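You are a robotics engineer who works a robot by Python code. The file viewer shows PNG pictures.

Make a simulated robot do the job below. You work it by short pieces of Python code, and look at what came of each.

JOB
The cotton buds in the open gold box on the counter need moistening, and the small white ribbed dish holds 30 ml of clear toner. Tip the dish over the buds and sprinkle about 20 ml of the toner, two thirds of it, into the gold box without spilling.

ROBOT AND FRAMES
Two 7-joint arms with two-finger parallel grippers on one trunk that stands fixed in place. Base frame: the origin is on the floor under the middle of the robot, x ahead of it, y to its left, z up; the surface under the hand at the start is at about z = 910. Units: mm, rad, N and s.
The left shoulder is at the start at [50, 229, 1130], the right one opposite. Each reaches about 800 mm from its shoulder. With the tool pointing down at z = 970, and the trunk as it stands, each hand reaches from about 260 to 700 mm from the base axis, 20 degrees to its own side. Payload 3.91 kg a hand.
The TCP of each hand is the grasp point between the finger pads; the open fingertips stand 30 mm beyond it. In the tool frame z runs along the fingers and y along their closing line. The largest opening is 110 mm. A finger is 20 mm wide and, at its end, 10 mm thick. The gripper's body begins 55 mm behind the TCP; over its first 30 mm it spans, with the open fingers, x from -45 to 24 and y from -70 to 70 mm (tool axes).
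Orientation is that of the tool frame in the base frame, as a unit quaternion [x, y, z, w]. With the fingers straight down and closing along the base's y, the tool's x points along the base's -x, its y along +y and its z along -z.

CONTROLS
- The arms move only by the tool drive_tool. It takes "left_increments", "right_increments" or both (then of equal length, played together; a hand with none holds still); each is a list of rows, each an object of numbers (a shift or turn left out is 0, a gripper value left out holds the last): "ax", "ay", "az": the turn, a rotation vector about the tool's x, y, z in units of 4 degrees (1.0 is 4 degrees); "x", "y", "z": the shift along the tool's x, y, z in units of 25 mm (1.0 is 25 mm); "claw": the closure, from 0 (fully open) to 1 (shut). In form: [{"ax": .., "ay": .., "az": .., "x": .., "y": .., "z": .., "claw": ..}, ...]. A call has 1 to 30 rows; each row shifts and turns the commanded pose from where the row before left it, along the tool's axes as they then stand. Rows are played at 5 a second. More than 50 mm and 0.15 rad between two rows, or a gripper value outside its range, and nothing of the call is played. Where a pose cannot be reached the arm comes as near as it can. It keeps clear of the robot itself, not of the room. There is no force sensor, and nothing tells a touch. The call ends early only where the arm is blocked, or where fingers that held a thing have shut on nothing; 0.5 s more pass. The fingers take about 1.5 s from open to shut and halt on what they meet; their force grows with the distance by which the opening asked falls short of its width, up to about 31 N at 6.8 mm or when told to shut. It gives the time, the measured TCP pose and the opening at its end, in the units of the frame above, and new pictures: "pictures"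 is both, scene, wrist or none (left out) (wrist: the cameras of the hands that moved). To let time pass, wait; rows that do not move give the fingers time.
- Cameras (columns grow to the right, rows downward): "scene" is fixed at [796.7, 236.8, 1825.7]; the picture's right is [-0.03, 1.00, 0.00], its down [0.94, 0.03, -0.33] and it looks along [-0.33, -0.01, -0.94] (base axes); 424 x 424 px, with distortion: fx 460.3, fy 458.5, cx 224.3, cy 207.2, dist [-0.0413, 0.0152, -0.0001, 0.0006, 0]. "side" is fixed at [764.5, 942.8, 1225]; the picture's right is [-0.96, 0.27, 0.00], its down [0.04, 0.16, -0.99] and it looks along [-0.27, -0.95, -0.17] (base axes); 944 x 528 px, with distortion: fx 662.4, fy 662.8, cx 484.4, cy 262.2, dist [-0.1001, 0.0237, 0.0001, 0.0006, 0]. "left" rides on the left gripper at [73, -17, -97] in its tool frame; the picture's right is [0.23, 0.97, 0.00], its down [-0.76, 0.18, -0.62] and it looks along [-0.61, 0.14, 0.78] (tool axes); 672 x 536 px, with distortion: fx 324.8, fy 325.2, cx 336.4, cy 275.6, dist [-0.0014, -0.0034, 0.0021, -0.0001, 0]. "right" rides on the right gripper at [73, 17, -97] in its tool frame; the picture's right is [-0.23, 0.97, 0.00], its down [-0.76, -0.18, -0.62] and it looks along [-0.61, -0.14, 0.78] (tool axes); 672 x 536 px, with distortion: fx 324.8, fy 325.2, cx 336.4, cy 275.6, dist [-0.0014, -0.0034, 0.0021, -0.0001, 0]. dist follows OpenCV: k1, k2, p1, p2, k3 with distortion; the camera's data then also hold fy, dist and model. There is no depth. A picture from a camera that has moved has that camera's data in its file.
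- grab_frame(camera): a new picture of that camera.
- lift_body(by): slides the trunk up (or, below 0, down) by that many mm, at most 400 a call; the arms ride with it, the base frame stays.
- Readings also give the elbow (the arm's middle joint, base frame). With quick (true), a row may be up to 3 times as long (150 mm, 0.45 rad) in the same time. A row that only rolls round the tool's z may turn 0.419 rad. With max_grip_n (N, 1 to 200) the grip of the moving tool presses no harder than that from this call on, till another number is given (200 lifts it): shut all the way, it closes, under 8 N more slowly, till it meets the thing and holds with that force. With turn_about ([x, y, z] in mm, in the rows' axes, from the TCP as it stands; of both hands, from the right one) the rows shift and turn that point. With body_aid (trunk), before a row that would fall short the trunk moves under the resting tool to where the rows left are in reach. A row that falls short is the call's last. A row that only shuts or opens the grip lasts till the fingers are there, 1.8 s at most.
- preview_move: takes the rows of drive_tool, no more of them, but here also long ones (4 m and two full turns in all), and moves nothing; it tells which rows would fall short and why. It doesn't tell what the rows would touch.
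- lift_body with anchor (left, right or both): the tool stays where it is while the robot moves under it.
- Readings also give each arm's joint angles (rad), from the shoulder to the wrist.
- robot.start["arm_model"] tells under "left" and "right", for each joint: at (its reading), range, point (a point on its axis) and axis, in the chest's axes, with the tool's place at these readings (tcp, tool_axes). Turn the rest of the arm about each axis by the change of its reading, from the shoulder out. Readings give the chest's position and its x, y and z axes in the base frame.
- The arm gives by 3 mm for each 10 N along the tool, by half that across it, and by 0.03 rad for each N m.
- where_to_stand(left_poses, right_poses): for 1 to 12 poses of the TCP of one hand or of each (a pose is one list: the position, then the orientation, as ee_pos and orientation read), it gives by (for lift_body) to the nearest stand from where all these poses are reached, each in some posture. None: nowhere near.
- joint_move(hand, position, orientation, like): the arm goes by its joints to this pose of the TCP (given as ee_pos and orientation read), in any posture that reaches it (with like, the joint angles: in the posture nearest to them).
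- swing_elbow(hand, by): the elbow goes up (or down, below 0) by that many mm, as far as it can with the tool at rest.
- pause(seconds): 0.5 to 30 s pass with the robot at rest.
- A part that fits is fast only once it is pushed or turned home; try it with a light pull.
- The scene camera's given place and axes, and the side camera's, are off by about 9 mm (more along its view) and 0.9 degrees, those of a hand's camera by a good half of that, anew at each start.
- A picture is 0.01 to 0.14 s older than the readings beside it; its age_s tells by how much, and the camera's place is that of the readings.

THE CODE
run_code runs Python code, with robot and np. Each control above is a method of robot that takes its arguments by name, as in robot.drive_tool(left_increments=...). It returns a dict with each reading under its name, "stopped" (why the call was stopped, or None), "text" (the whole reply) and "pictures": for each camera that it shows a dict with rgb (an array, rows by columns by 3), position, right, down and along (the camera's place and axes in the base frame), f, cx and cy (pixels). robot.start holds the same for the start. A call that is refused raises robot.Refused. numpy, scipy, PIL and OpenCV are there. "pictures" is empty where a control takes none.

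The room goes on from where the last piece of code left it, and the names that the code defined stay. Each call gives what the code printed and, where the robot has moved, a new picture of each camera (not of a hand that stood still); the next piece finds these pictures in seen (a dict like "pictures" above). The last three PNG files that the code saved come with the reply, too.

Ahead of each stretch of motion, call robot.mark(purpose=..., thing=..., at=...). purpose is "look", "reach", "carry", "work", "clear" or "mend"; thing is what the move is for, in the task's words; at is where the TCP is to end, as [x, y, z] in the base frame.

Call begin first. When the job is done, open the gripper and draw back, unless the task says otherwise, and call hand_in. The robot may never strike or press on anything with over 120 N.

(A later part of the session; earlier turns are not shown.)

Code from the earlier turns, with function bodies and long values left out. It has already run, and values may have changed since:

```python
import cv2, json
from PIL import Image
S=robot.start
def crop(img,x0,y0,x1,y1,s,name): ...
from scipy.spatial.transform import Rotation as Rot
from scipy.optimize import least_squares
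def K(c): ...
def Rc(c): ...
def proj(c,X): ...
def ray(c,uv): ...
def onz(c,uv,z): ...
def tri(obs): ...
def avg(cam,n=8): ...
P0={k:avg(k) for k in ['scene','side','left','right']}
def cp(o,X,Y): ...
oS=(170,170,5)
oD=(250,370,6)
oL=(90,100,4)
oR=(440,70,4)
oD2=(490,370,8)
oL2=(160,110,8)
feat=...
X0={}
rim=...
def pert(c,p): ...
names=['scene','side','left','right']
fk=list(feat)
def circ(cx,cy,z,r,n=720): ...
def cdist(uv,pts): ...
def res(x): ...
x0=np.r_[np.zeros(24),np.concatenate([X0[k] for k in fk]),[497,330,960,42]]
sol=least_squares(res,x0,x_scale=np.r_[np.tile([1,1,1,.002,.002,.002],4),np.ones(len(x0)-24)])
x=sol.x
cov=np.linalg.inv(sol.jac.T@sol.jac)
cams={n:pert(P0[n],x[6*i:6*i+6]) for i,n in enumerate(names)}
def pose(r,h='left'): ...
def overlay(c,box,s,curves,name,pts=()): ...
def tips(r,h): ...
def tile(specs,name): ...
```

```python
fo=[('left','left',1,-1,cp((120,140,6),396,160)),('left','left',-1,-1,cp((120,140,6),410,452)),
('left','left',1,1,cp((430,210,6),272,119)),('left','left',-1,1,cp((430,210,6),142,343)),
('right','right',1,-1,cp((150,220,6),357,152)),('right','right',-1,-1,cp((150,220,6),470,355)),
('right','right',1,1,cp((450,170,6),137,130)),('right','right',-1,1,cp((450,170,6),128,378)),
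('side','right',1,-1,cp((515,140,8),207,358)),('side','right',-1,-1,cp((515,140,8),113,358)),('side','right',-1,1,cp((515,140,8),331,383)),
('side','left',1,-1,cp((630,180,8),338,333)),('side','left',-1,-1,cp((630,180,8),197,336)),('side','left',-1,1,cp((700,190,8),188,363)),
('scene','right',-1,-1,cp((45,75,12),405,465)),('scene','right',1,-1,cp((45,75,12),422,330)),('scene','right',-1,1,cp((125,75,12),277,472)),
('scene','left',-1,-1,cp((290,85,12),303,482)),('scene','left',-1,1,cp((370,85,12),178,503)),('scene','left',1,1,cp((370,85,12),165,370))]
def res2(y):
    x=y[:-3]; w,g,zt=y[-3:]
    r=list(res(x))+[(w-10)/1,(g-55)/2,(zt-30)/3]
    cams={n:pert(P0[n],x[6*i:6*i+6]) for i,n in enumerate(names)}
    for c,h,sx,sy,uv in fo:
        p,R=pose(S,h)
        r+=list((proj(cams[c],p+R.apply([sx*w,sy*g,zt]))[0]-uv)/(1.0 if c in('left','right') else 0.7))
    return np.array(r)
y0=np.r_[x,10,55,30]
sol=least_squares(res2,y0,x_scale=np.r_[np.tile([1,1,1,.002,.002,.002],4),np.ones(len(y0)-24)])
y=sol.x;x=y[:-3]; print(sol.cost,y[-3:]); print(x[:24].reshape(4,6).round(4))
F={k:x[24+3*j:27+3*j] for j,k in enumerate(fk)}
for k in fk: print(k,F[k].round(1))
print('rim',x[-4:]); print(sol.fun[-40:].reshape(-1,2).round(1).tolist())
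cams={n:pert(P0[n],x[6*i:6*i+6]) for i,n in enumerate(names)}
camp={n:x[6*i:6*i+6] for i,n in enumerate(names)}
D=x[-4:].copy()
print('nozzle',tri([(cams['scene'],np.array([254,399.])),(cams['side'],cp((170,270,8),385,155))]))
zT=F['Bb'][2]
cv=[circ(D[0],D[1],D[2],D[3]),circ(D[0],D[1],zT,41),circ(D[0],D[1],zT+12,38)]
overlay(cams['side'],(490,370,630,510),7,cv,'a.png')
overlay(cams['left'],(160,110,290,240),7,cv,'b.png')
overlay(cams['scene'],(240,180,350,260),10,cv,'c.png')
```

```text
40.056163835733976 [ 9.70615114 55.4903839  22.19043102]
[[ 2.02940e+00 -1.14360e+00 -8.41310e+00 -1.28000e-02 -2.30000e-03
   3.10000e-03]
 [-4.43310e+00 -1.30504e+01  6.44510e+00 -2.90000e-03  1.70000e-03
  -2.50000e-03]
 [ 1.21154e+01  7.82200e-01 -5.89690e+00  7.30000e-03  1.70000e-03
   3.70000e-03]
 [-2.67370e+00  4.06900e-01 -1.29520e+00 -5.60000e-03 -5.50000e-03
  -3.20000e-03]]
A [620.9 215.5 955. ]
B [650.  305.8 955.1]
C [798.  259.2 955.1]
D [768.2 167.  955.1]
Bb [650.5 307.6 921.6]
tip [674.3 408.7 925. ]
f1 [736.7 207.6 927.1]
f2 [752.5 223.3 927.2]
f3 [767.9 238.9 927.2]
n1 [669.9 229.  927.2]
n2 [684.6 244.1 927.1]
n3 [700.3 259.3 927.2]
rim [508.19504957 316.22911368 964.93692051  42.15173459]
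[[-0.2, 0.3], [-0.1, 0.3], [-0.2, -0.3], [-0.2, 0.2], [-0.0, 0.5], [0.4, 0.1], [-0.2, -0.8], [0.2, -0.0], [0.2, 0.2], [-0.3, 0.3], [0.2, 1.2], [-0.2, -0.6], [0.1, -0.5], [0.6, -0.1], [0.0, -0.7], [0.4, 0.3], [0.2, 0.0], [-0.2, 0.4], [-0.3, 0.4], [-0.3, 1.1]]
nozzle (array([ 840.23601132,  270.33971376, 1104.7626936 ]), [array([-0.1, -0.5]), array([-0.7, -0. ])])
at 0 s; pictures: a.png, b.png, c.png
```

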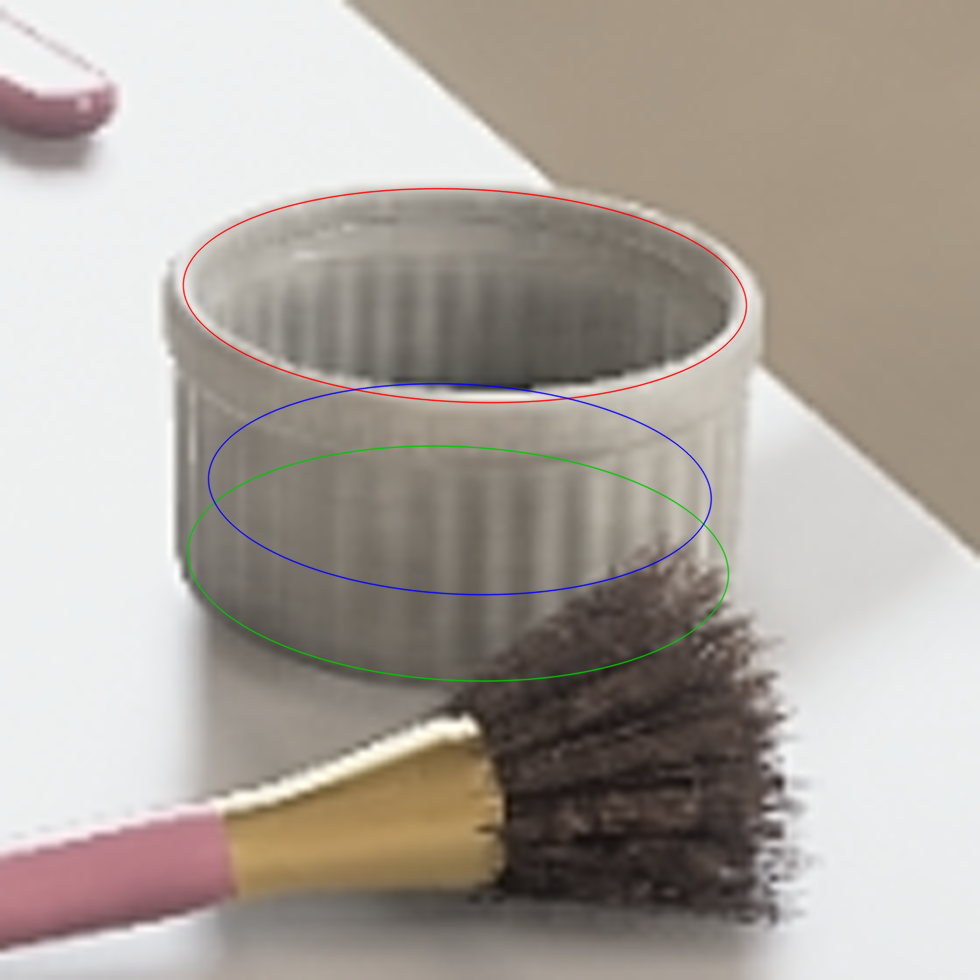

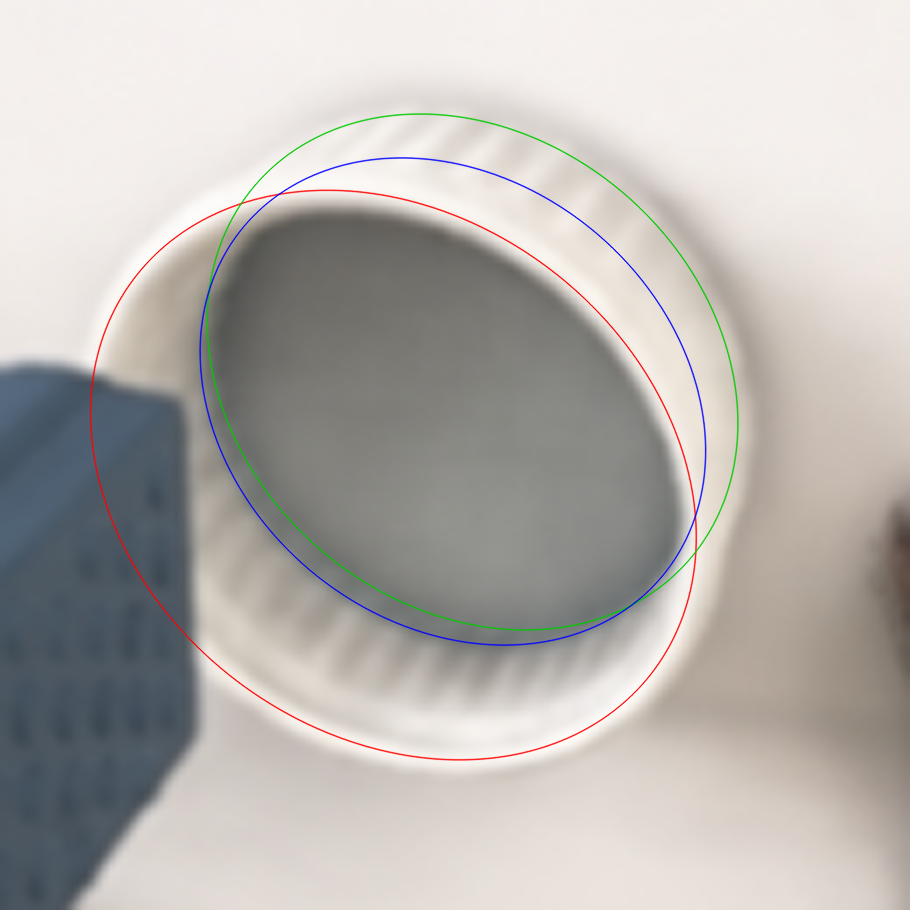

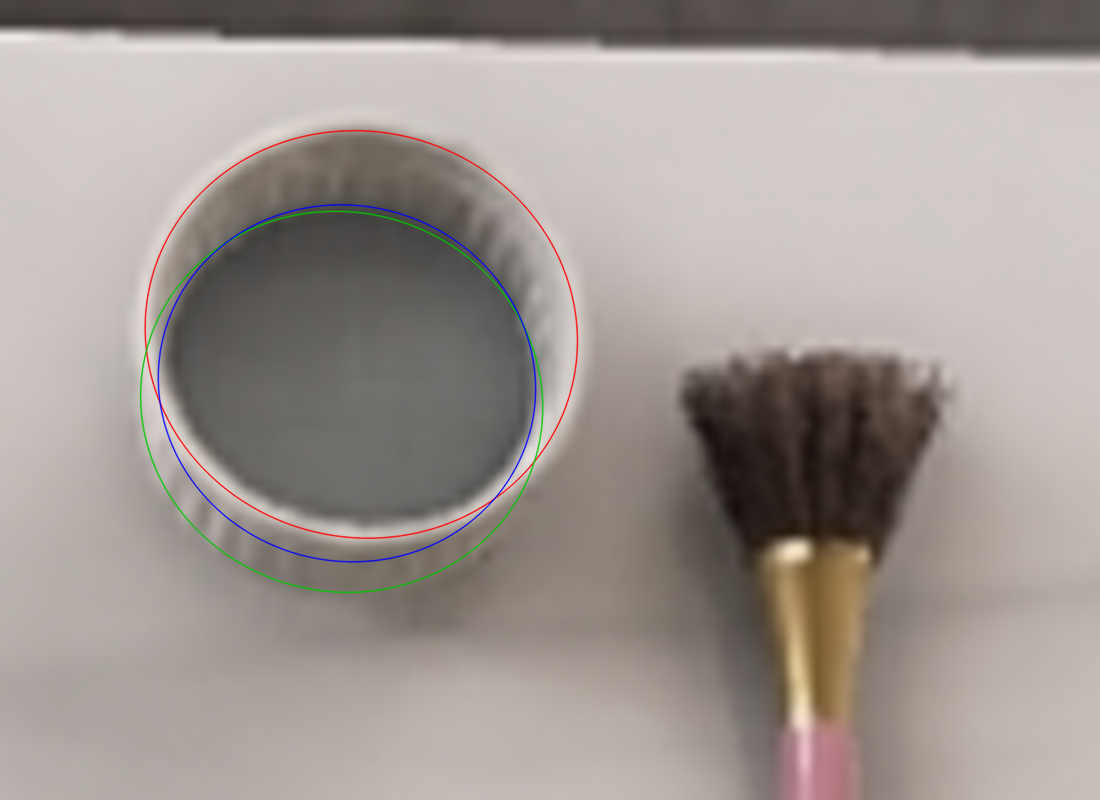

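```python
R0=Rot.from_quat([0,1,0,0])
def ori(yaw,lean): return Rot.from_euler('z',yaw,degrees=True)*Rot.from_euler('y',lean,degrees=True)*R0
def rows_from(p,R,poses,claws=None):
    rows=[]
    for i,(q,Q) in enumerate(poses):
        d=R.inv().apply(q-p)/25; a=np.degrees((R.inv()*Q).as_rotvec())/4
        row=dict(x=float(d[0]),y=float(d[1]),z=float(d[2]),ax=float(a[0]),ay=float(a[1]),az=float(a[2]))
        if claws is not None and claws[i] is not None: row['claw']=float(claws[i])
        rows.append(row); p,R=q,Q
    return rows
p0,Rs=pose(S)
for yaw,al in [(-20,25),(-20,20),(-25,20),(-20,15)]:
    g=np.array([508,316,958.])
    poses=[(g+[0,0,75],ori(yaw,al)),(g,ori(yaw,al)),(g+[0,0,70],ori(yaw,al)),(np.array([640,265,1030.]),ori(yaw,al-20)),(np.array([745,224,1025.]),ori(yaw,al-42)),(np.array([735,228,1015.]),ori(yaw,al-72))]
    r=robot.preview_move(left_increments=rows_from(p0,Rs,poses)); print(yaw,al,r['text'])
```

```text
-20 25 left hand would fall short: row 2, 3, 4, 5, 6 (row 2: joint 1, 2 at its end (1 is at the shoulder); short by 38.0 mm and 0.0 rad; another posture of the arm reaches the last pose; with body_aid the robot looks for a place from which the rows are in reach)
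-20 20 left hand would fall short: row 4, 5, 6 (row 4: joint 1, 2 at its end (1 is at the shoulder); short by 108.0 mm and 0.244 rad; another posture of the arm reaches the last pose; with body_aid the robot looks for a place from which the rows are in reach)
-25 20 left hand would fall short: row 4, 5, 6 (row 4: joint 1, 2 at its end (1 is at the shoulder); short by 108.0 mm and 0.244 rad; another posture of the arm reaches the last pose; with body_aid the robot looks for a place from which the rows are in reach)
-20 15 left hand would fall short: row 4, 5, 6 (row 4: joint 1, 2 at its end (1 is at the shoulder); short by 77.0 mm and 0.192 rad; another posture of the arm reaches the last pose; with body_aid the robot looks for a place from which the rows are in reach)
at 0 s; pictures: scene, side
```

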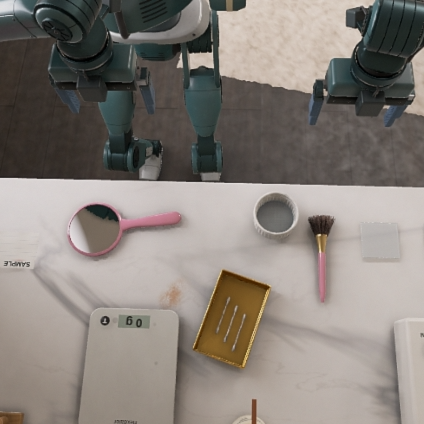

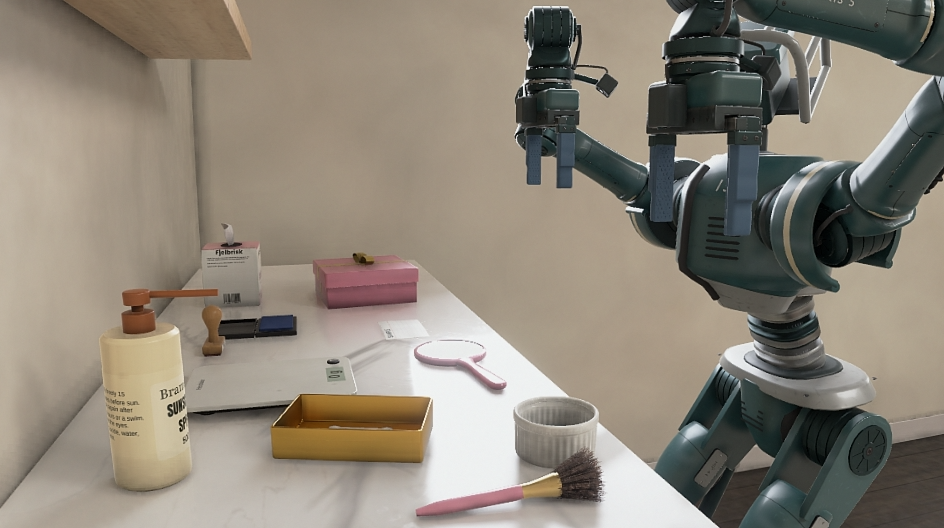

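```python
M=S['arm_model']['left']; q0=np.array(M['at']); lim=np.array(M['range']); PT=np.array(M['point']); AX=np.array(M['axis']); AX/=np.linalg.norm(AX,axis=1,keepdims=True)
chest=np.array(S['chest position'])
def fkq(q,full=False):
    R=np.eye(3);t=np.zeros(3);pts=[]
    for i in range(7):
        pts.append(R@PT[i]+t+chest)
        Ri=Rot.from_rotvec(AX[i]*(q[i]-q0[i])).as_matrix()
        t=t+R@(PT[i]-Ri@PT[i]); R=R@Ri
    p=R@np.array(M['tcp'])+t+chest; Q=Rot.from_matrix(R@np.array(M['tool_axes']).T)
    return (p,Q,np.array(pts)) if full else (p,Q)
def ik(p,Q,qs,w=0.5):
    def f(q):
        a,B=fkq(q); return np.r_[a-p,(B.inv()*Q).as_rotvec()*200,(q-qs)*w]
    s=least_squares(f,np.clip(qs,lim[:,0]+.03,lim[:,1]-.03),bounds=(lim[:,0]+.02,lim[:,1]-.02))
    return s.x,np.linalg.norm(s.fun[:6])
yaw,al=-22,20
g=np.array([510,315,956.]); pre=g+[0,0,95]
for j3 in [-0.6,-1.0,-1.4,-1.8,-2.2]:
    for j5,j6,j7 in [(2.0,-1.7,0.3),(-1.2,1.7,-2.6),(-1.2,1.7,2.6)]:
        q,e=ik(pre,ori(yaw,al),np.array([1.8,0.6,j3,1.0,j5,j6,j7]))
        if e>0.5: continue
        path=[fkq(q0+(q-q0)*s,True) for s in np.linspace(0,1,21)]
        pp=np.array([a[0] for a in path]); u=(pre-p0)/np.linalg.norm(pre-p0); d=pp-p0; dev=np.linalg.norm(d-np.outer(d@u,u),axis=1).max()
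        print(q.round(2),'elbow',path[-1][2][3].round(),'dev',round(dev),'min',pp.min(0).round(),'max',pp.max(0).round())
```

```text
[ 1.88  0.67 -1.8   1.15  1.83 -1.99  0.08] elbow [ 294.  406. 1204.] dev 225 min [334. 315. 955.] max [ 510.  556. 1189.]
[ 1.88  0.67 -1.8   1.15  1.83 -1.99  0.08] elbow [ 294.  406. 1204.] dev 225 min [334. 315. 955.] max [ 510.  556. 1189.]
[ 1.88  0.67 -1.8   1.15  1.83 -1.99  0.08] elbow [ 294.  406. 1204.] dev 225 min [334. 315. 955.] max [ 510.  556. 1189.]
[ 1.93  0.66 -1.89  1.15  1.89 -1.95  0.07] elbow [ 292.  404. 1214.] dev 225 min [334. 315. 953.] max [ 510.  555. 1189.]
[ 2.03  0.62 -2.09  1.15  2.02 -1.86  0.03] elbow [ 288.  395. 1238.] dev 222 min [336. 314. 945.] max [ 510.  550. 1189.]
at 0 s; pictures: none, as the robot has not moved
```

```python
def pathinfo(q,tgt):
    path=[fkq(q0+(q-q0)*s,True) for s in np.linspace(0,1,21)]
    pp=np.array([a[0] for a in path]); L=np.linalg.norm(tgt-p0); u=(tgt-p0)/L; d=pp-p0
    dev=np.linalg.norm(d-np.outer(np.clip(d@u,0,L),u),axis=1).max()
    return dev,pp,path
for tgt,lean in [([510,315,1050],20),([510,315,1050],10),([490,330,1050],0),([460,360,1050],0),([440,380,1050],0),([480,340,1100],0)]:
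    tgt=np.array(tgt,float)
    for j3 in [-1.4,-1.9,-2.4]:
        q,e=ik(tgt,ori(yaw,lean),np.array([1.8,0.6,j3,1.0,2.0,-1.7,0.3]))
        dev,pp,path=pathinfo(q,tgt)
        print(tgt,lean,round(e,1),q.round(2),'elbow',path[-1][2][3].round(),'dev',round(dev),'low',pp[pp[:,2].argmin()].round())
q=np.array([2.03,0.62,-2.09,1.15,2.02,-1.86,0.03])
for p,Q in [(pre,ori(yaw,al)),(g,ori(yaw,al)),(g+[0,0,70],ori(yaw,al)),(np.array([640,265,1030.]),ori(yaw,al-25)),(np.array([735,228,1025.]),ori(yaw,al-42)),(np.array([735,228,1025.]),ori(yaw,al-50)),(np.array([728,230,1015.]),ori(yaw,al-72))]:
    q,e=ik(p,Q,q); pts=fkq(q,True)[2]; print(p,round(e,1),q.round(2),pts[5].round(),np.linalg.norm(pts[5]-pts[1]).round())
```

```text
[ 510.  315. 1050.] 20 0.0 [ 1.88  0.67 -1.8   1.15  1.83 -1.99  0.08] elbow [ 294.  406. 1203.] dev 225 low [416. 440. 955.]
[ 510.  315. 1050.] 20 0.0 [ 1.95  0.65 -1.94  1.15  1.92 -1.93  0.06] elbow [ 291.  402. 1220.] dev 224 low [421. 426. 950.]
[ 510.  315. 1050.] 20 0.0 [ 2.08  0.6  -2.2   1.15  2.08 -1.82  0.01] elbow [ 287.  390. 1249.] dev 222 low [430. 395. 940.]
[ 510.  315. 1050.] 10 0.0 [ 1.81  0.79 -1.62  1.31  1.73 -1.91  0.15] elbow [ 275.  434. 1185.] dev 211 low [432. 431. 977.]
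[ 510.  315. 1050.] 10 0.0 [ 1.98  0.77 -1.9   1.31  1.88 -1.79  0.12] elbow [ 269.  430. 1219.] dev 209 low [425. 431. 970.]
[ 510.  315. 1050.] 10 0.0 [ 2.13  0.71 -2.16  1.31  2.04 -1.67  0.07] elbow [ 263.  418. 1251.] dev 207 low [435. 400. 961.]
[ 490.  330. 1050.] 0 0.0 [ 1.8   0.98 -1.55  1.54  1.69 -1.78  0.2 ] elbow [ 235.  474. 1174.] dev 191 low [ 417.  444. 1001.]
[ 490.  330. 1050.] 0 0.0 [ 2.01  0.96 -1.85  1.54  1.81 -1.66  0.17] elbow [ 227.  472. 1207.] dev 191 low [427. 423. 995.]
[ 490.  330. 1050.] 0 0.0 [ 2.2   0.91 -2.14  1.54  1.95 -1.54  0.13] elbow [ 220.  462. 1243.] dev 190 low [425. 417. 986.]
[ 460.  360. 1050.] 0 0.0 [ 1.79  1.1  -1.52  1.64  1.69 -1.81  0.17] elbow [ 202.  496. 1166.] dev 182 low [ 405.  442. 1013.]
[ 460.  360. 1050.] 0 0.0 [ 2.03  1.09 -1.83  1.64  1.79 -1.7   0.15] elbow [ 195.  495. 1196.] dev 184 low [ 401.  444. 1006.]
[ 460.  360. 1050.] 0 0.0 [ 2.26  1.04 -2.15  1.64  1.9  -1.58  0.12] elbow [ 188.  488. 1230.] dev 183 low [414. 417. 997.]
[ 440.  380. 1050.] 0 0.0 [ 1.79  1.19 -1.5   1.7   1.69 -1.83  0.14] elbow [ 180.  509. 1161.] dev 175 low [ 388.  456. 1021.]
[ 440.  380. 1050.] 0 0.0 [ 2.04  1.18 -1.82  1.7   1.77 -1.73  0.13] elbow [ 173.  508. 1187.] dev 178 low [ 396.  441. 1014.]
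[ 440.  380. 1050.] 0 0.0 [ 2.29  1.14 -2.15  1.7   1.86 -1.62  0.1 ] elbow [ 166.  503. 1218.] dev 178 low [ 396.  436. 1004.]
[ 480.  340. 1100.] 0 0.0 [ 1.88  0.98 -1.51  1.5   1.73 -1.9   0.18] elbow [ 230.  474. 1190.] dev 183 low [ 397.  470. 1032.]
[ 480.  340. 1100.] 0 0.0 [ 2.09  0.96 -1.81  1.5   1.85 -1.78  0.15] elbow [ 219.  472. 1222.] dev 184 low [ 407.  452. 1024.]
[ 480.  340. 1100.] 0 0.0 [ 2.29  0.92 -2.12  1.5   1.98 -1.66  0.1 ] elbow [ 208.  464. 1256.] dev 184 low [ 421.  424. 1014.]
[ 510.  315. 1051.] 0.0 [ 2.03  0.62 -2.09  1.15  2.02 -1.86  0.03] [ 570.  291. 1230.] 534.0
[510. 315. 956.] 0.0 [ 1.88  0.64 -2.13  1.21  1.97 -1.68  0.06] [ 570.  291. 1135.] 525.0
[ 510.  315. 1026.] 0.0 [ 1.99  0.63 -2.1   1.18  2.   -1.81  0.04] [ 570.  291. 1205.] 530.0
[ 640.  265. 1030.] 0.0 [ 1.87  0.4  -2.    0.73  1.99 -1.49 -0.11] [ 625.  271. 1219.] 584.0
[ 735.  228. 1025.] 9.6 [ 1.7   0.1  -1.87  0.13  2.01 -1.27 -0.37] [ 656.  254. 1198.] 611.0
[ 735.  228. 1025.] 6.9 [ 1.68  0.08 -1.83  0.05  2.04 -1.21 -0.45] [ 656.  264. 1192.] 611.0
[ 728.  230. 1015.] 54.4 [ 1.61  0.15 -1.61  0.05  2.14 -1.   -0.68] [ 655.  304. 1151.] 611.0
at 0 s; pictures: none, as the robot has not moved
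```

```python
yaw,al=-22,14
tgt=np.array([480,332,1045.])
qT,e=ik(tgt,ori(yaw,0),np.array([1.9,0.9,-1.7,1.5,1.8,-1.7,0.2]))
dev,pp,path=pathinfo(qT,tgt); print(qT.round(3),e,dev)
for p,Q,pts in path:
    print(p.round(),Q.apply([0,0,1]).round(2),(p+Q.apply([0,-60,30])).round(),(p+Q.apply([0,60,30])).round(),pts[3].round())
print('counter edge',onz(cams['scene'],[[280,183.5],[420,186.5]],920))
print('brush',onz(cams['scene'],[cp((240,180,10),682,385),cp((240,180,10),755,560),cp((240,180,10),945,385)],938))
```

```text
[ 1.914  1.006 -1.717  1.593  1.757 -1.712  0.203] 0.0002700602647640228 188.4525901321949
[ 416.  416. 1189.] [ 0.  0. -1.] [ 416.  356. 1159.] [ 416.  476. 1159.] [ 126.  464. 1319.]
[ 399.  450. 1187.] [ 0.02 -0.02 -1.  ] [ 404.  390. 1158.] [ 395.  509. 1156.] [ 102.  477. 1310.]
[ 382.  479. 1179.] [ 0.05 -0.05 -1.  ] [ 392.  418. 1153.] [ 374.  537. 1146.] [  81.  489. 1297.]
[ 366.  503. 1167.] [ 0.06 -0.08 -0.99] [ 380.  442. 1143.] [ 356.  559. 1132.] [  64.  500. 1281.]
[ 353.  521. 1150.] [ 0.08 -0.12 -0.99] [ 370.  459. 1129.] [ 341.  575. 1113.] [  50.  510. 1263.]
[ 344.  533. 1131.] [ 0.08 -0.17 -0.98] [ 363.  471. 1112.] [ 331.  585. 1091.] [  41.  518. 1243.]
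[ 339.  539. 1110.] [ 0.09 -0.21 -0.97] [ 358.  477. 1094.] [ 325.  589. 1067.] [  35.  525. 1222.]
[ 338.  540. 1088.] [ 0.09 -0.25 -0.96] [ 358.  477. 1075.] [ 325.  588. 1043.] [  34.  531. 1201.]
[ 342.  536. 1067.] [ 0.09 -0.3  -0.95] [ 360.  472. 1057.] [ 329.  582. 1020.] [  38.  535. 1181.]
[ 349.  526. 1047.] [ 0.08 -0.33 -0.94] [ 366.  462. 1040.] [337. 571. 999.] [  45.  538. 1163.]
[ 359.  513. 1031.] [ 0.06 -0.36 -0.93] [ 374.  448. 1025.] [349. 556. 981.] [  56.  539. 1147.]
[ 372.  496. 1017.] [ 0.05 -0.38 -0.92] [ 383.  430. 1013.] [363. 539. 966.] [  70.  539. 1134.]
[ 386.  477. 1007.] [ 0.02 -0.39 -0.92] [ 393.  410. 1003.] [380. 520. 956.] [  87.  537. 1124.]
[ 401.  456. 1001.] [ 0.   -0.39 -0.92] [404. 389. 997.] [397. 499. 950.] [ 105.  534. 1118.]
[415. 434. 999.] [-0.02 -0.37 -0.93] [414. 367. 993.] [415. 478. 948.] [ 124.  530. 1116.]
[ 429.  412. 1000.] [-0.03 -0.34 -0.94] [423. 346. 992.] [433. 458. 951.] [ 144.  524. 1118.]
[ 442.  391. 1004.] [-0.04 -0.3  -0.95] [432. 326. 993.] [449. 439. 957.] [ 164.  517. 1125.]
[ 453.  372. 1010.] [-0.05 -0.24 -0.97] [439. 308. 996.] [465. 422. 966.] [ 182.  509. 1136.]
[ 464.  356. 1020.] [-0.04 -0.17 -0.98] [ 446.  294. 1001.] [479. 407. 979.] [ 198.  501. 1150.]
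[ 472.  342. 1031.] [-0.03 -0.09 -1.  ] [ 452.  283. 1007.] [491. 396. 996.] [ 212.  491. 1168.]
[ 480.  332. 1045.] [-0. -0. -1.] [ 458.  276. 1015.] [ 502.  388. 1015.] [ 222.  480. 1189.]
counter edge [[427.67805235 330.11356975 920.        ]
 [426.93578596 624.3253546  920.        ]]
brush [[508.87392032 383.07602435 938.        ]
 [545.11524615 396.44619557 938.        ]
 [507.53544681 435.8268951  938.        ]]
at 0 s; pictures: none, as the robot has not moved
```

```python
robot.mark(purpose="reach",thing="small white ribbed dish",at=[510,315,955])
r1=robot.joint_move(hand='left',position=tgt.tolist(),orientation=ori(yaw,0).as_quat().tolist(),like=qT.tolist())
print(r1['text'])
```

```text
t: 4.6
left_ee_pos: [479.8, 332.5, 1044.7]
left_orientation: [0.19, 0.982, 0.0, -0.003]
left_finger_gap: 109.9
left_joint angles: [1.874, 1.009, -1.658, 1.592, 1.738, -1.74, 0.206]
left_elbow: [223.6, 478.8, 1183.3]
right_ee_pos: [414.1, 40.0, 1207.9]
right_orientation: [0.0, 1.0, 0.0, 0.0]
right_finger_gap: 110.0
right_joint angles: [2.03, 0.031, -1.295, 1.199, -1.215, 1.983, -1.833]
right_elbow: [325.8, -218.1, 1272.5]
trunk travel left (down, up): [-350.0, 153.0]
chest position: [0.1, 0.7, 1129.1]
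chest axes: [[1.0, 0.0, 0.0], [0.0, 1.0, 0.0], [0.0, 0.0, 1.0]]
at 5 s; pictures: scene, left, side
```

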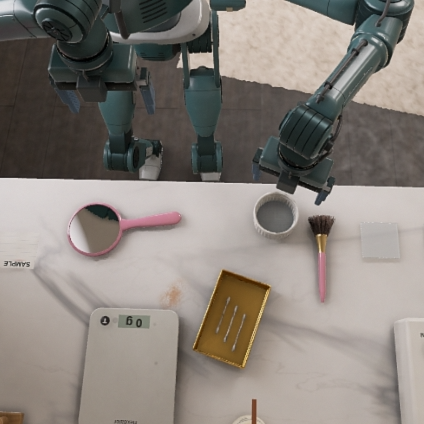

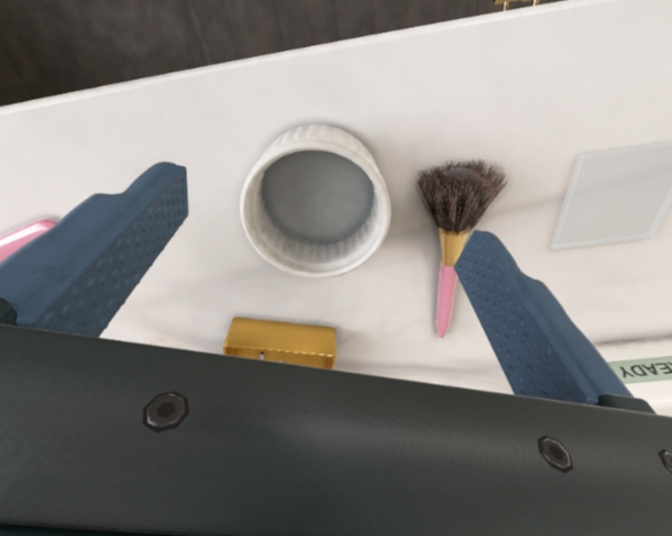

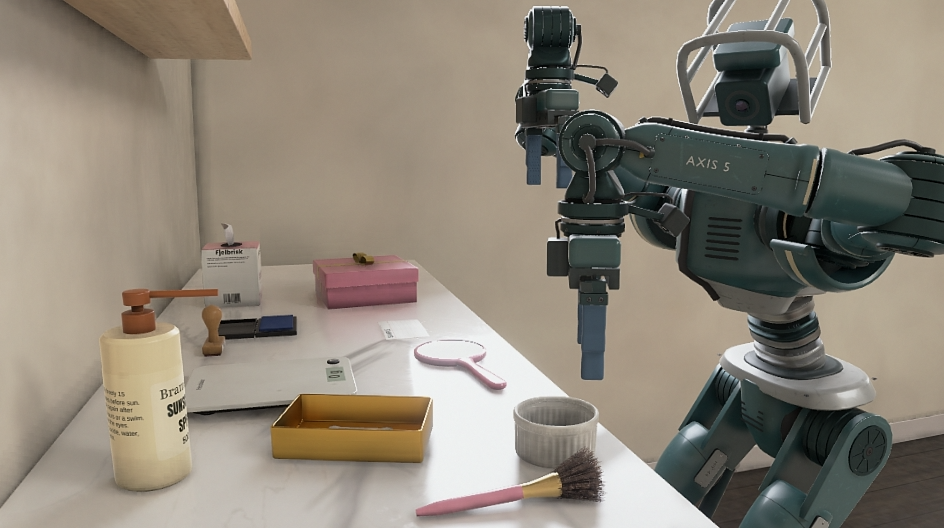

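```python
P1={k:avg(k) for k in ['scene','side','left']}
def handcam(c,p=None):
    # apply the mount offset (fitted at the start pose) to a later left-camera picture
    p=camp['left'] if p is None else p
    T=Rc(c).T@Rc(P0['left'])
    return pert(c,np.r_[T@p[:3],T@p[3:]])
c1=handcam(P1['left'])
box=np.array([F[k] for k in 'ABCD'])
overlay(c1,(200,100,520,380),3,cv+[box,circ(*F['tip'],1)],'a.png')
crop(P1['left']['rgb'],230,110,400,290,6,'b.png')
s1=pert(P1['side'],camp['side'])
def tips(r,h,zt=22.2):
    p,R=pose(r,h); g=r[h+'_finger_gap']/2+.5
    return [p+R.apply([[-10,s*g,zt],[10,s*g,zt],[10,s*(g+10),zt],[-10,s*(g+10),zt]]) for s in (-1,1)]
overlay(s1,(540,330,640,410),10,tips(r1,'left'),'c.png')
```

```text
at 5 s; pictures: a.png, b.png, c.png
```

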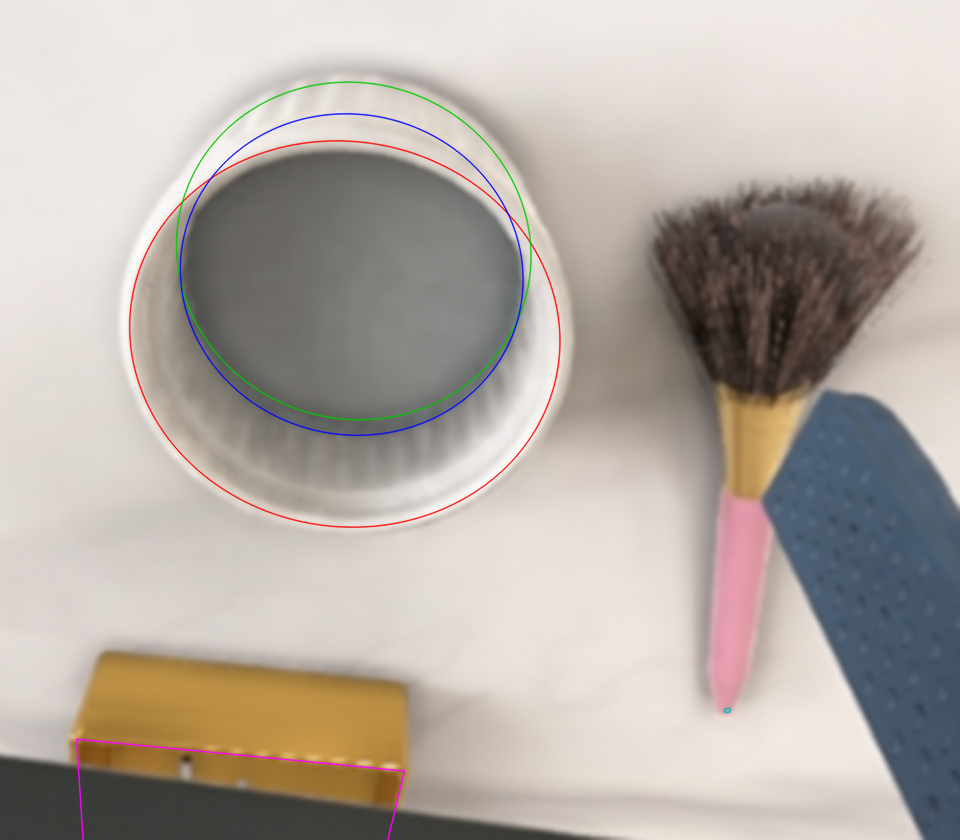

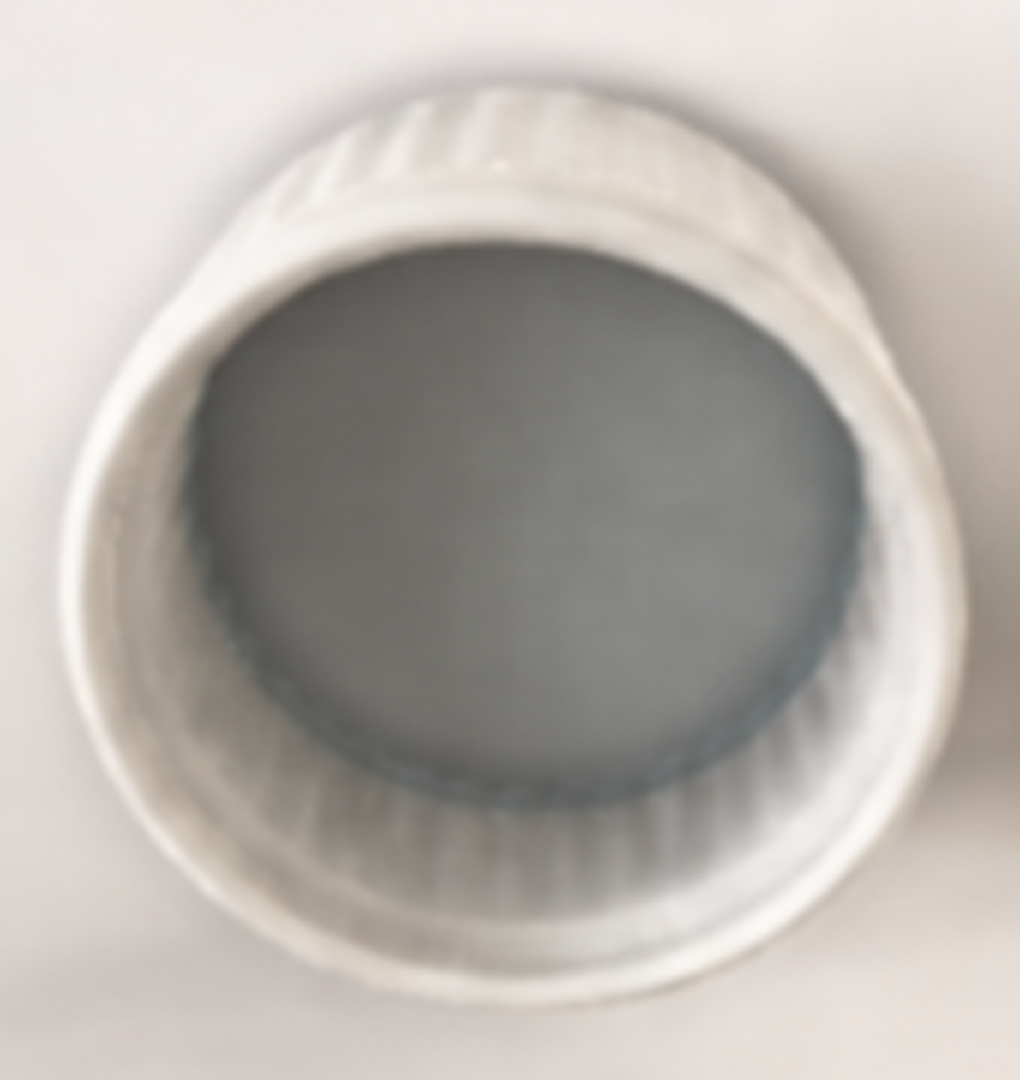

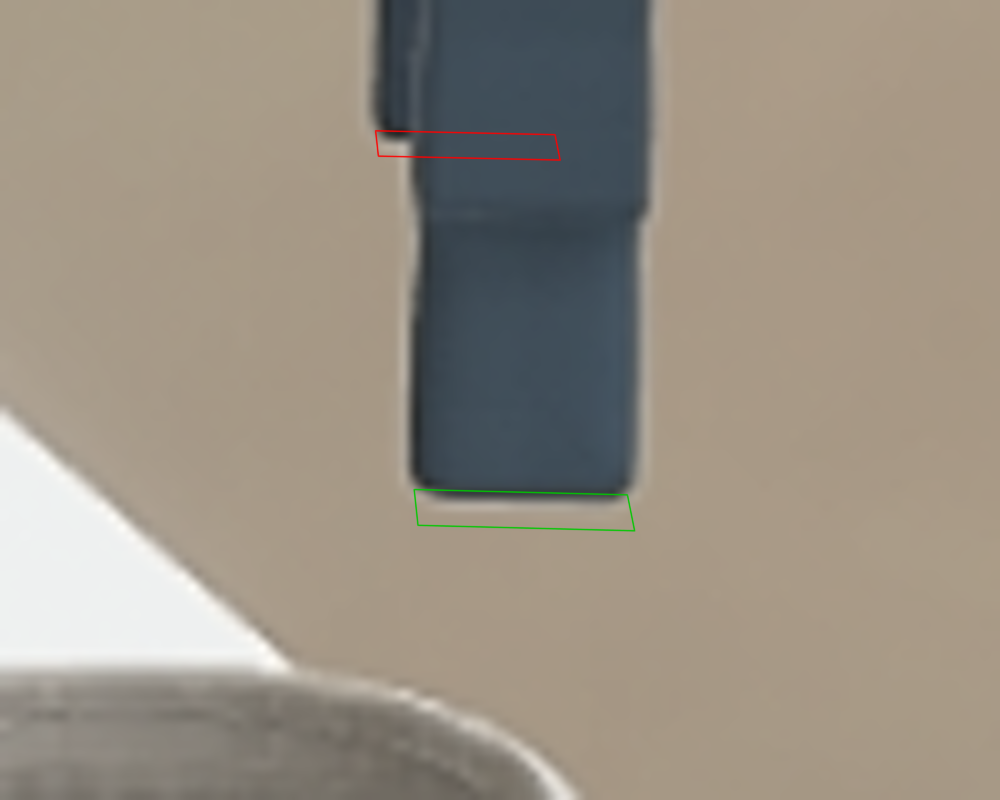

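```python
def sm(s): s=np.clip(s,0,1); return s*s*(3-2*s)
p1,R1=pose(r1)
G=np.array([509.0,316.2,953.0])
poses=[(G,ori(yaw,al)),(G+[0,0,70],ori(yaw,al)),(np.array([620,272,1025.]),ori(yaw,al-18)),(np.array([680,250,1025.]),ori(yaw,al-32)),(np.array([730,230,1025.]),ori(yaw,al-45)),(np.array([728,230,1015.]),ori(yaw,al-75))]
pv=robot.preview_move(left_increments=rows_from(p1,R1,poses)); print(pv['text'])
q=np.array(r1['left_joint angles'])
for p,Q in poses:
    q,e=ik(p,Q,q); pts=fkq(q,True)[2]; print(p,round(e,1),q.round(2),pts[5].round(),np.linalg.norm(pts[5]-pts[1]).round())
```

```text
every row is in reach
[509.  316.2 953. ] 0.0 [ 1.7   0.78 -1.76  1.31  1.72 -1.74  0.14] [ 552.  299. 1137.] 507.0
[ 509.   316.2 1023. ] 0.0 [ 1.81  0.76 -1.72  1.28  1.76 -1.88  0.13] [ 552.  299. 1207.] 513.0
[ 620.  272. 1025.] 0.0 [ 1.76  0.53 -1.67  0.9   1.7  -1.6  -0.01] [ 608.  277. 1215.] 567.0
[ 680.  250. 1025.] 0.0 [ 1.72  0.44 -1.62  0.74  1.68 -1.36 -0.08] [ 626.  272. 1206.] 583.0
[ 730.  230. 1025.] 0.0 [ 1.67  0.36 -1.57  0.61  1.67 -1.13 -0.15] [ 639.  267. 1188.] 594.0
[ 728.  230. 1015.] 0.0 [ 1.48  0.7  -1.48  1.18  1.33 -0.51  0.19] [ 574.  292. 1107.] 529.0
at 5 s; pictures: scene, side
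```

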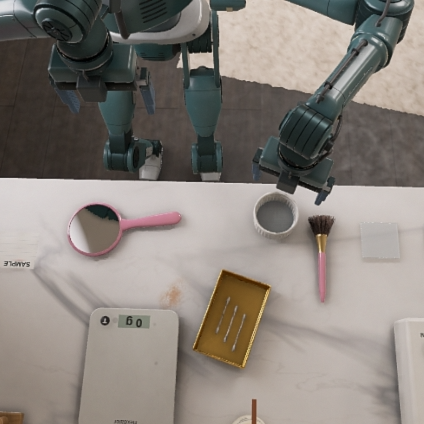

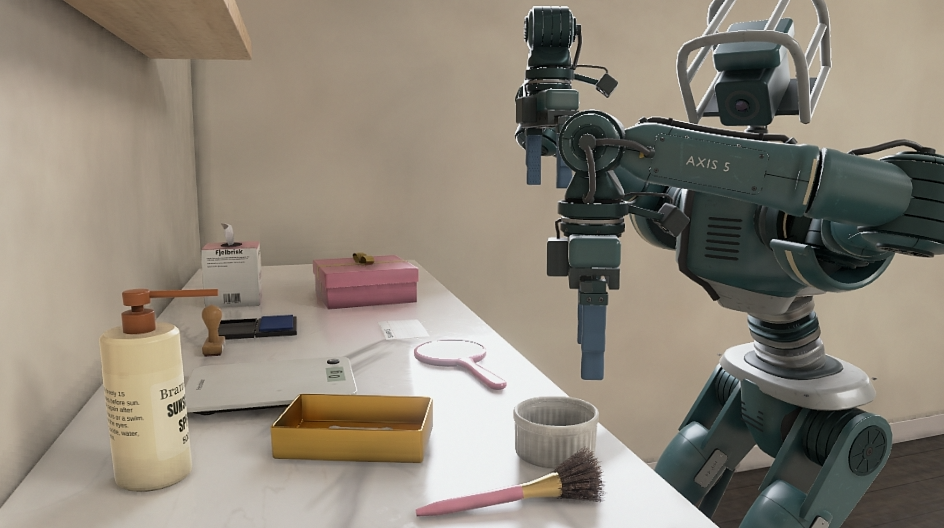

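```python
N=14; poses=[];claws=[]
for i in range(1,N+1):
    s=i/N; h=sm(s/0.62); v=sm(s)
    p=np.r_[tgt[:2]+(G[:2]-tgt[:2])*h, tgt[2]+(G[2]-tgt[2])*v]
    poses.append((p,ori(yaw,al*h))); claws.append(1-102/110)
robot.mark(purpose="reach",thing="small white ribbed dish",at=G.tolist())
r2=robot.drive_tool(left_increments=rows_from(p1,R1,poses,claws))
print(r2['text'])
def ypr(R): return (R*R0.inv()).as_euler('ZYX',degrees=True).round(2)
print(ypr(pose(r2)[1]))
P2={k:avg(k) for k in ['scene','side','left']}
overlay(handcam(P2['left']),(130,90,530,420),3,cv,'a.png')
crop(P2['side']['rgb'],490,350,630,510,6,'b.png')
```

```text
t: 7.7
left_ee_pos: [509.4, 315.6, 951.5]
left_orientation: [0.189, 0.975, 0.025, -0.115]
left_finger_gap: 101.8
left_joint angles: [1.684, 0.784, -1.728, 1.328, 1.698, -1.747, 0.154]
left_elbow: [282.8, 436.0, 1151.5]
right_ee_pos: [414.1, 40.1, 1207.9]
right_orientation: [0.0, 1.0, 0.0, 0.0]
right_finger_gap: 110.0
right_joint angles: [2.03, 0.031, -1.295, 1.201, -1.215, 1.983, -1.833]
right_elbow: [325.8, -218.1, 1272.5]
left joints allow a turn about the tool's z of: [3.142, -2.793]
trunk travel left (down, up): [-350.0, 153.0]
chest position: [0.1, 0.7, 1129.2]
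chest axes: [[1.0, 0.0, 0.0], [0.0, 1.0, 0.0], [0.0, 0.0, 1.0]]
[-21.9   13.51   0.31]
at 8 s; pictures: scene, left, side, a.png, b.png
```

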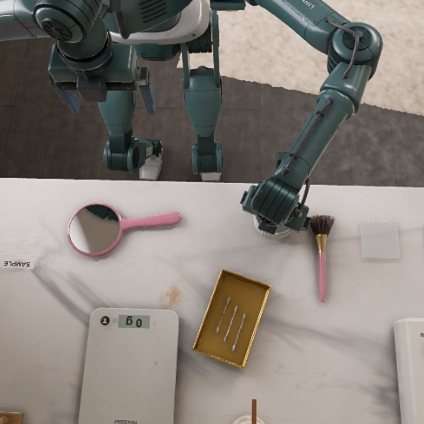

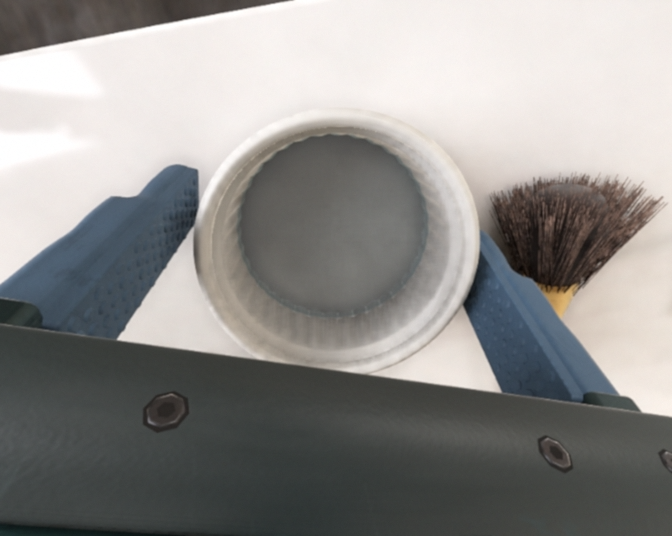

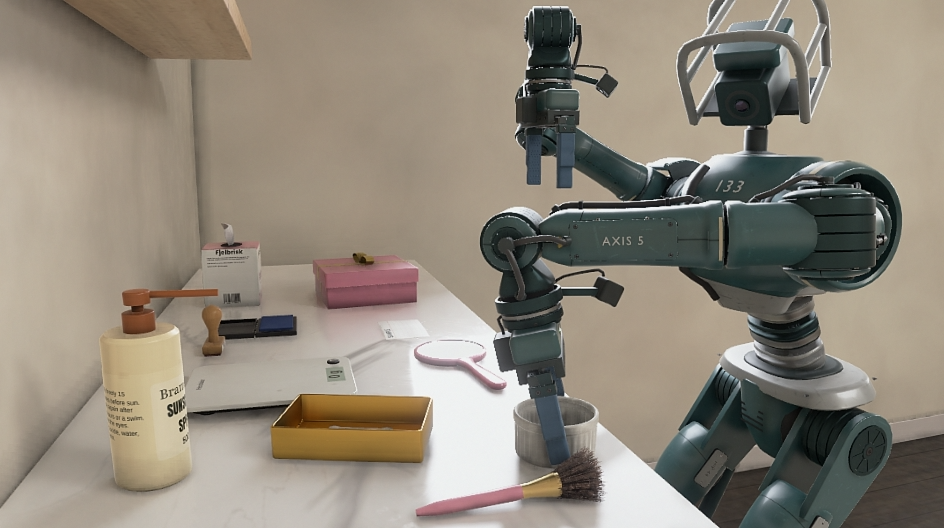

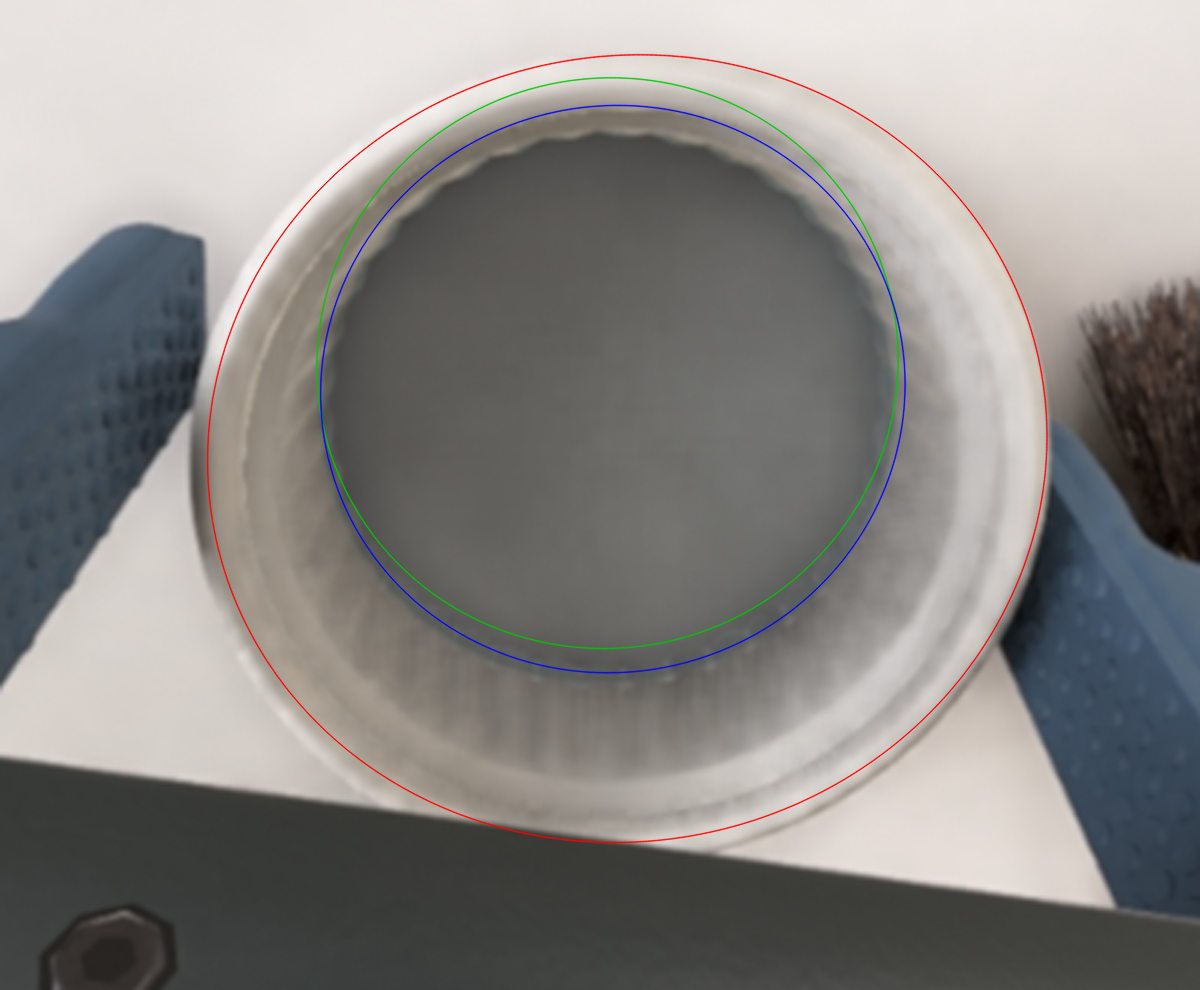

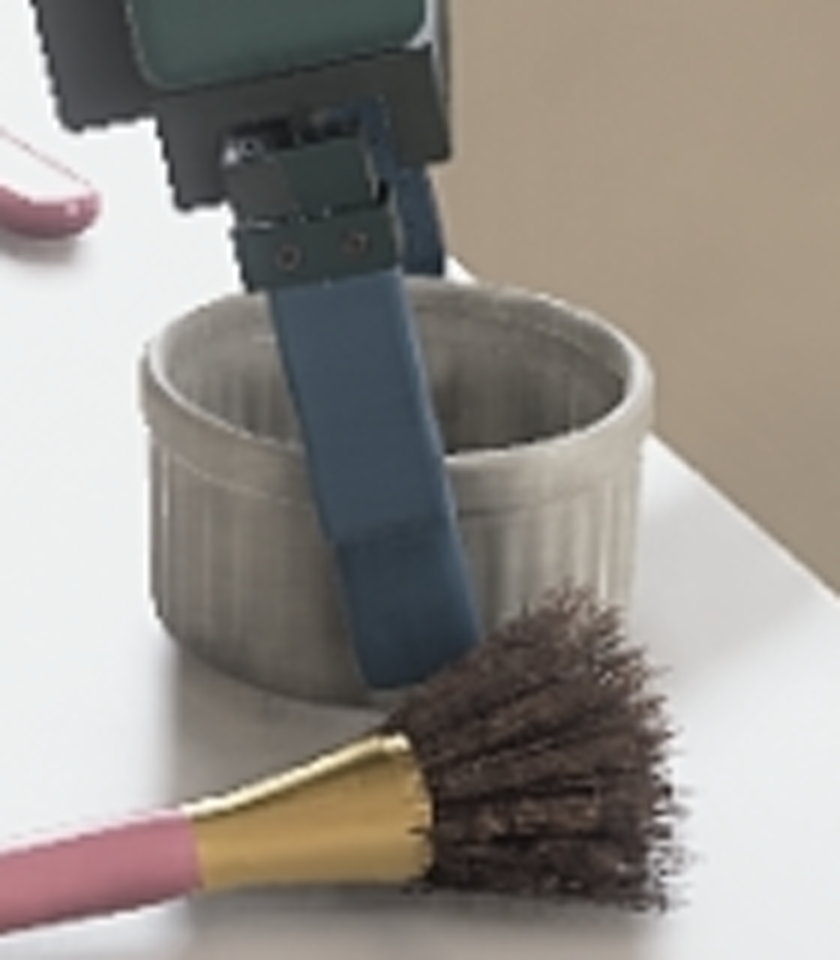

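```python
r3=robot.drive_tool(left_increments=[{'claw':1-94/110},{'claw':1-87/110},{'claw':1-78/110}])
print(r3['text']); print(ypr(pose(r3)[1]))
P3={k:avg(k) for k in ['scene','side','left']}
def enh(c,box,s,name,lo=50,hi=240):
    x0,y0,x1,y1=box
    im=np.clip((c['rgb'].astype(float)-lo)/(hi-lo)*255,0,255).astype(np.uint8); crop(im,x0,y0,x1,y1,s,name)
enh(P3['left'],(180,95,495,385),4,'a.png')
crop(P3['side']['rgb'],490,350,630,510,6,'b.png')
```

```text
t: 9.1
left_ee_pos: [509.5, 315.6, 951.5]
left_orientation: [0.189, 0.975, 0.024, -0.116]
left_finger_gap: 87.8
left_joint angles: [1.682, 0.782, -1.728, 1.323, 1.7, -1.751, 0.152]
left_elbow: [281.2, 435.0, 1154.5]
right_ee_pos: [414.0, 40.1, 1207.9]
right_orientation: [0.0, 1.0, 0.0, 0.0]
right_finger_gap: 110.0
right_joint angles: [2.03, 0.031, -1.295, 1.201, -1.215, 1.983, -1.833]
right_elbow: [325.8, -218.1, 1272.5]
left joints allow a turn about the tool's z of: [3.142, -2.793]
trunk travel left (down, up): [-350.0, 153.0]
chest position: [0.1, 0.7, 1129.1]
chest axes: [[1.0, 0.0, 0.0], [0.0, 1.0, 0.0], [0.0, 0.0, 1.0]]
[-21.92  13.6    0.17]
at 9 s; pictures: scene, left, side, a.png, b.png
```

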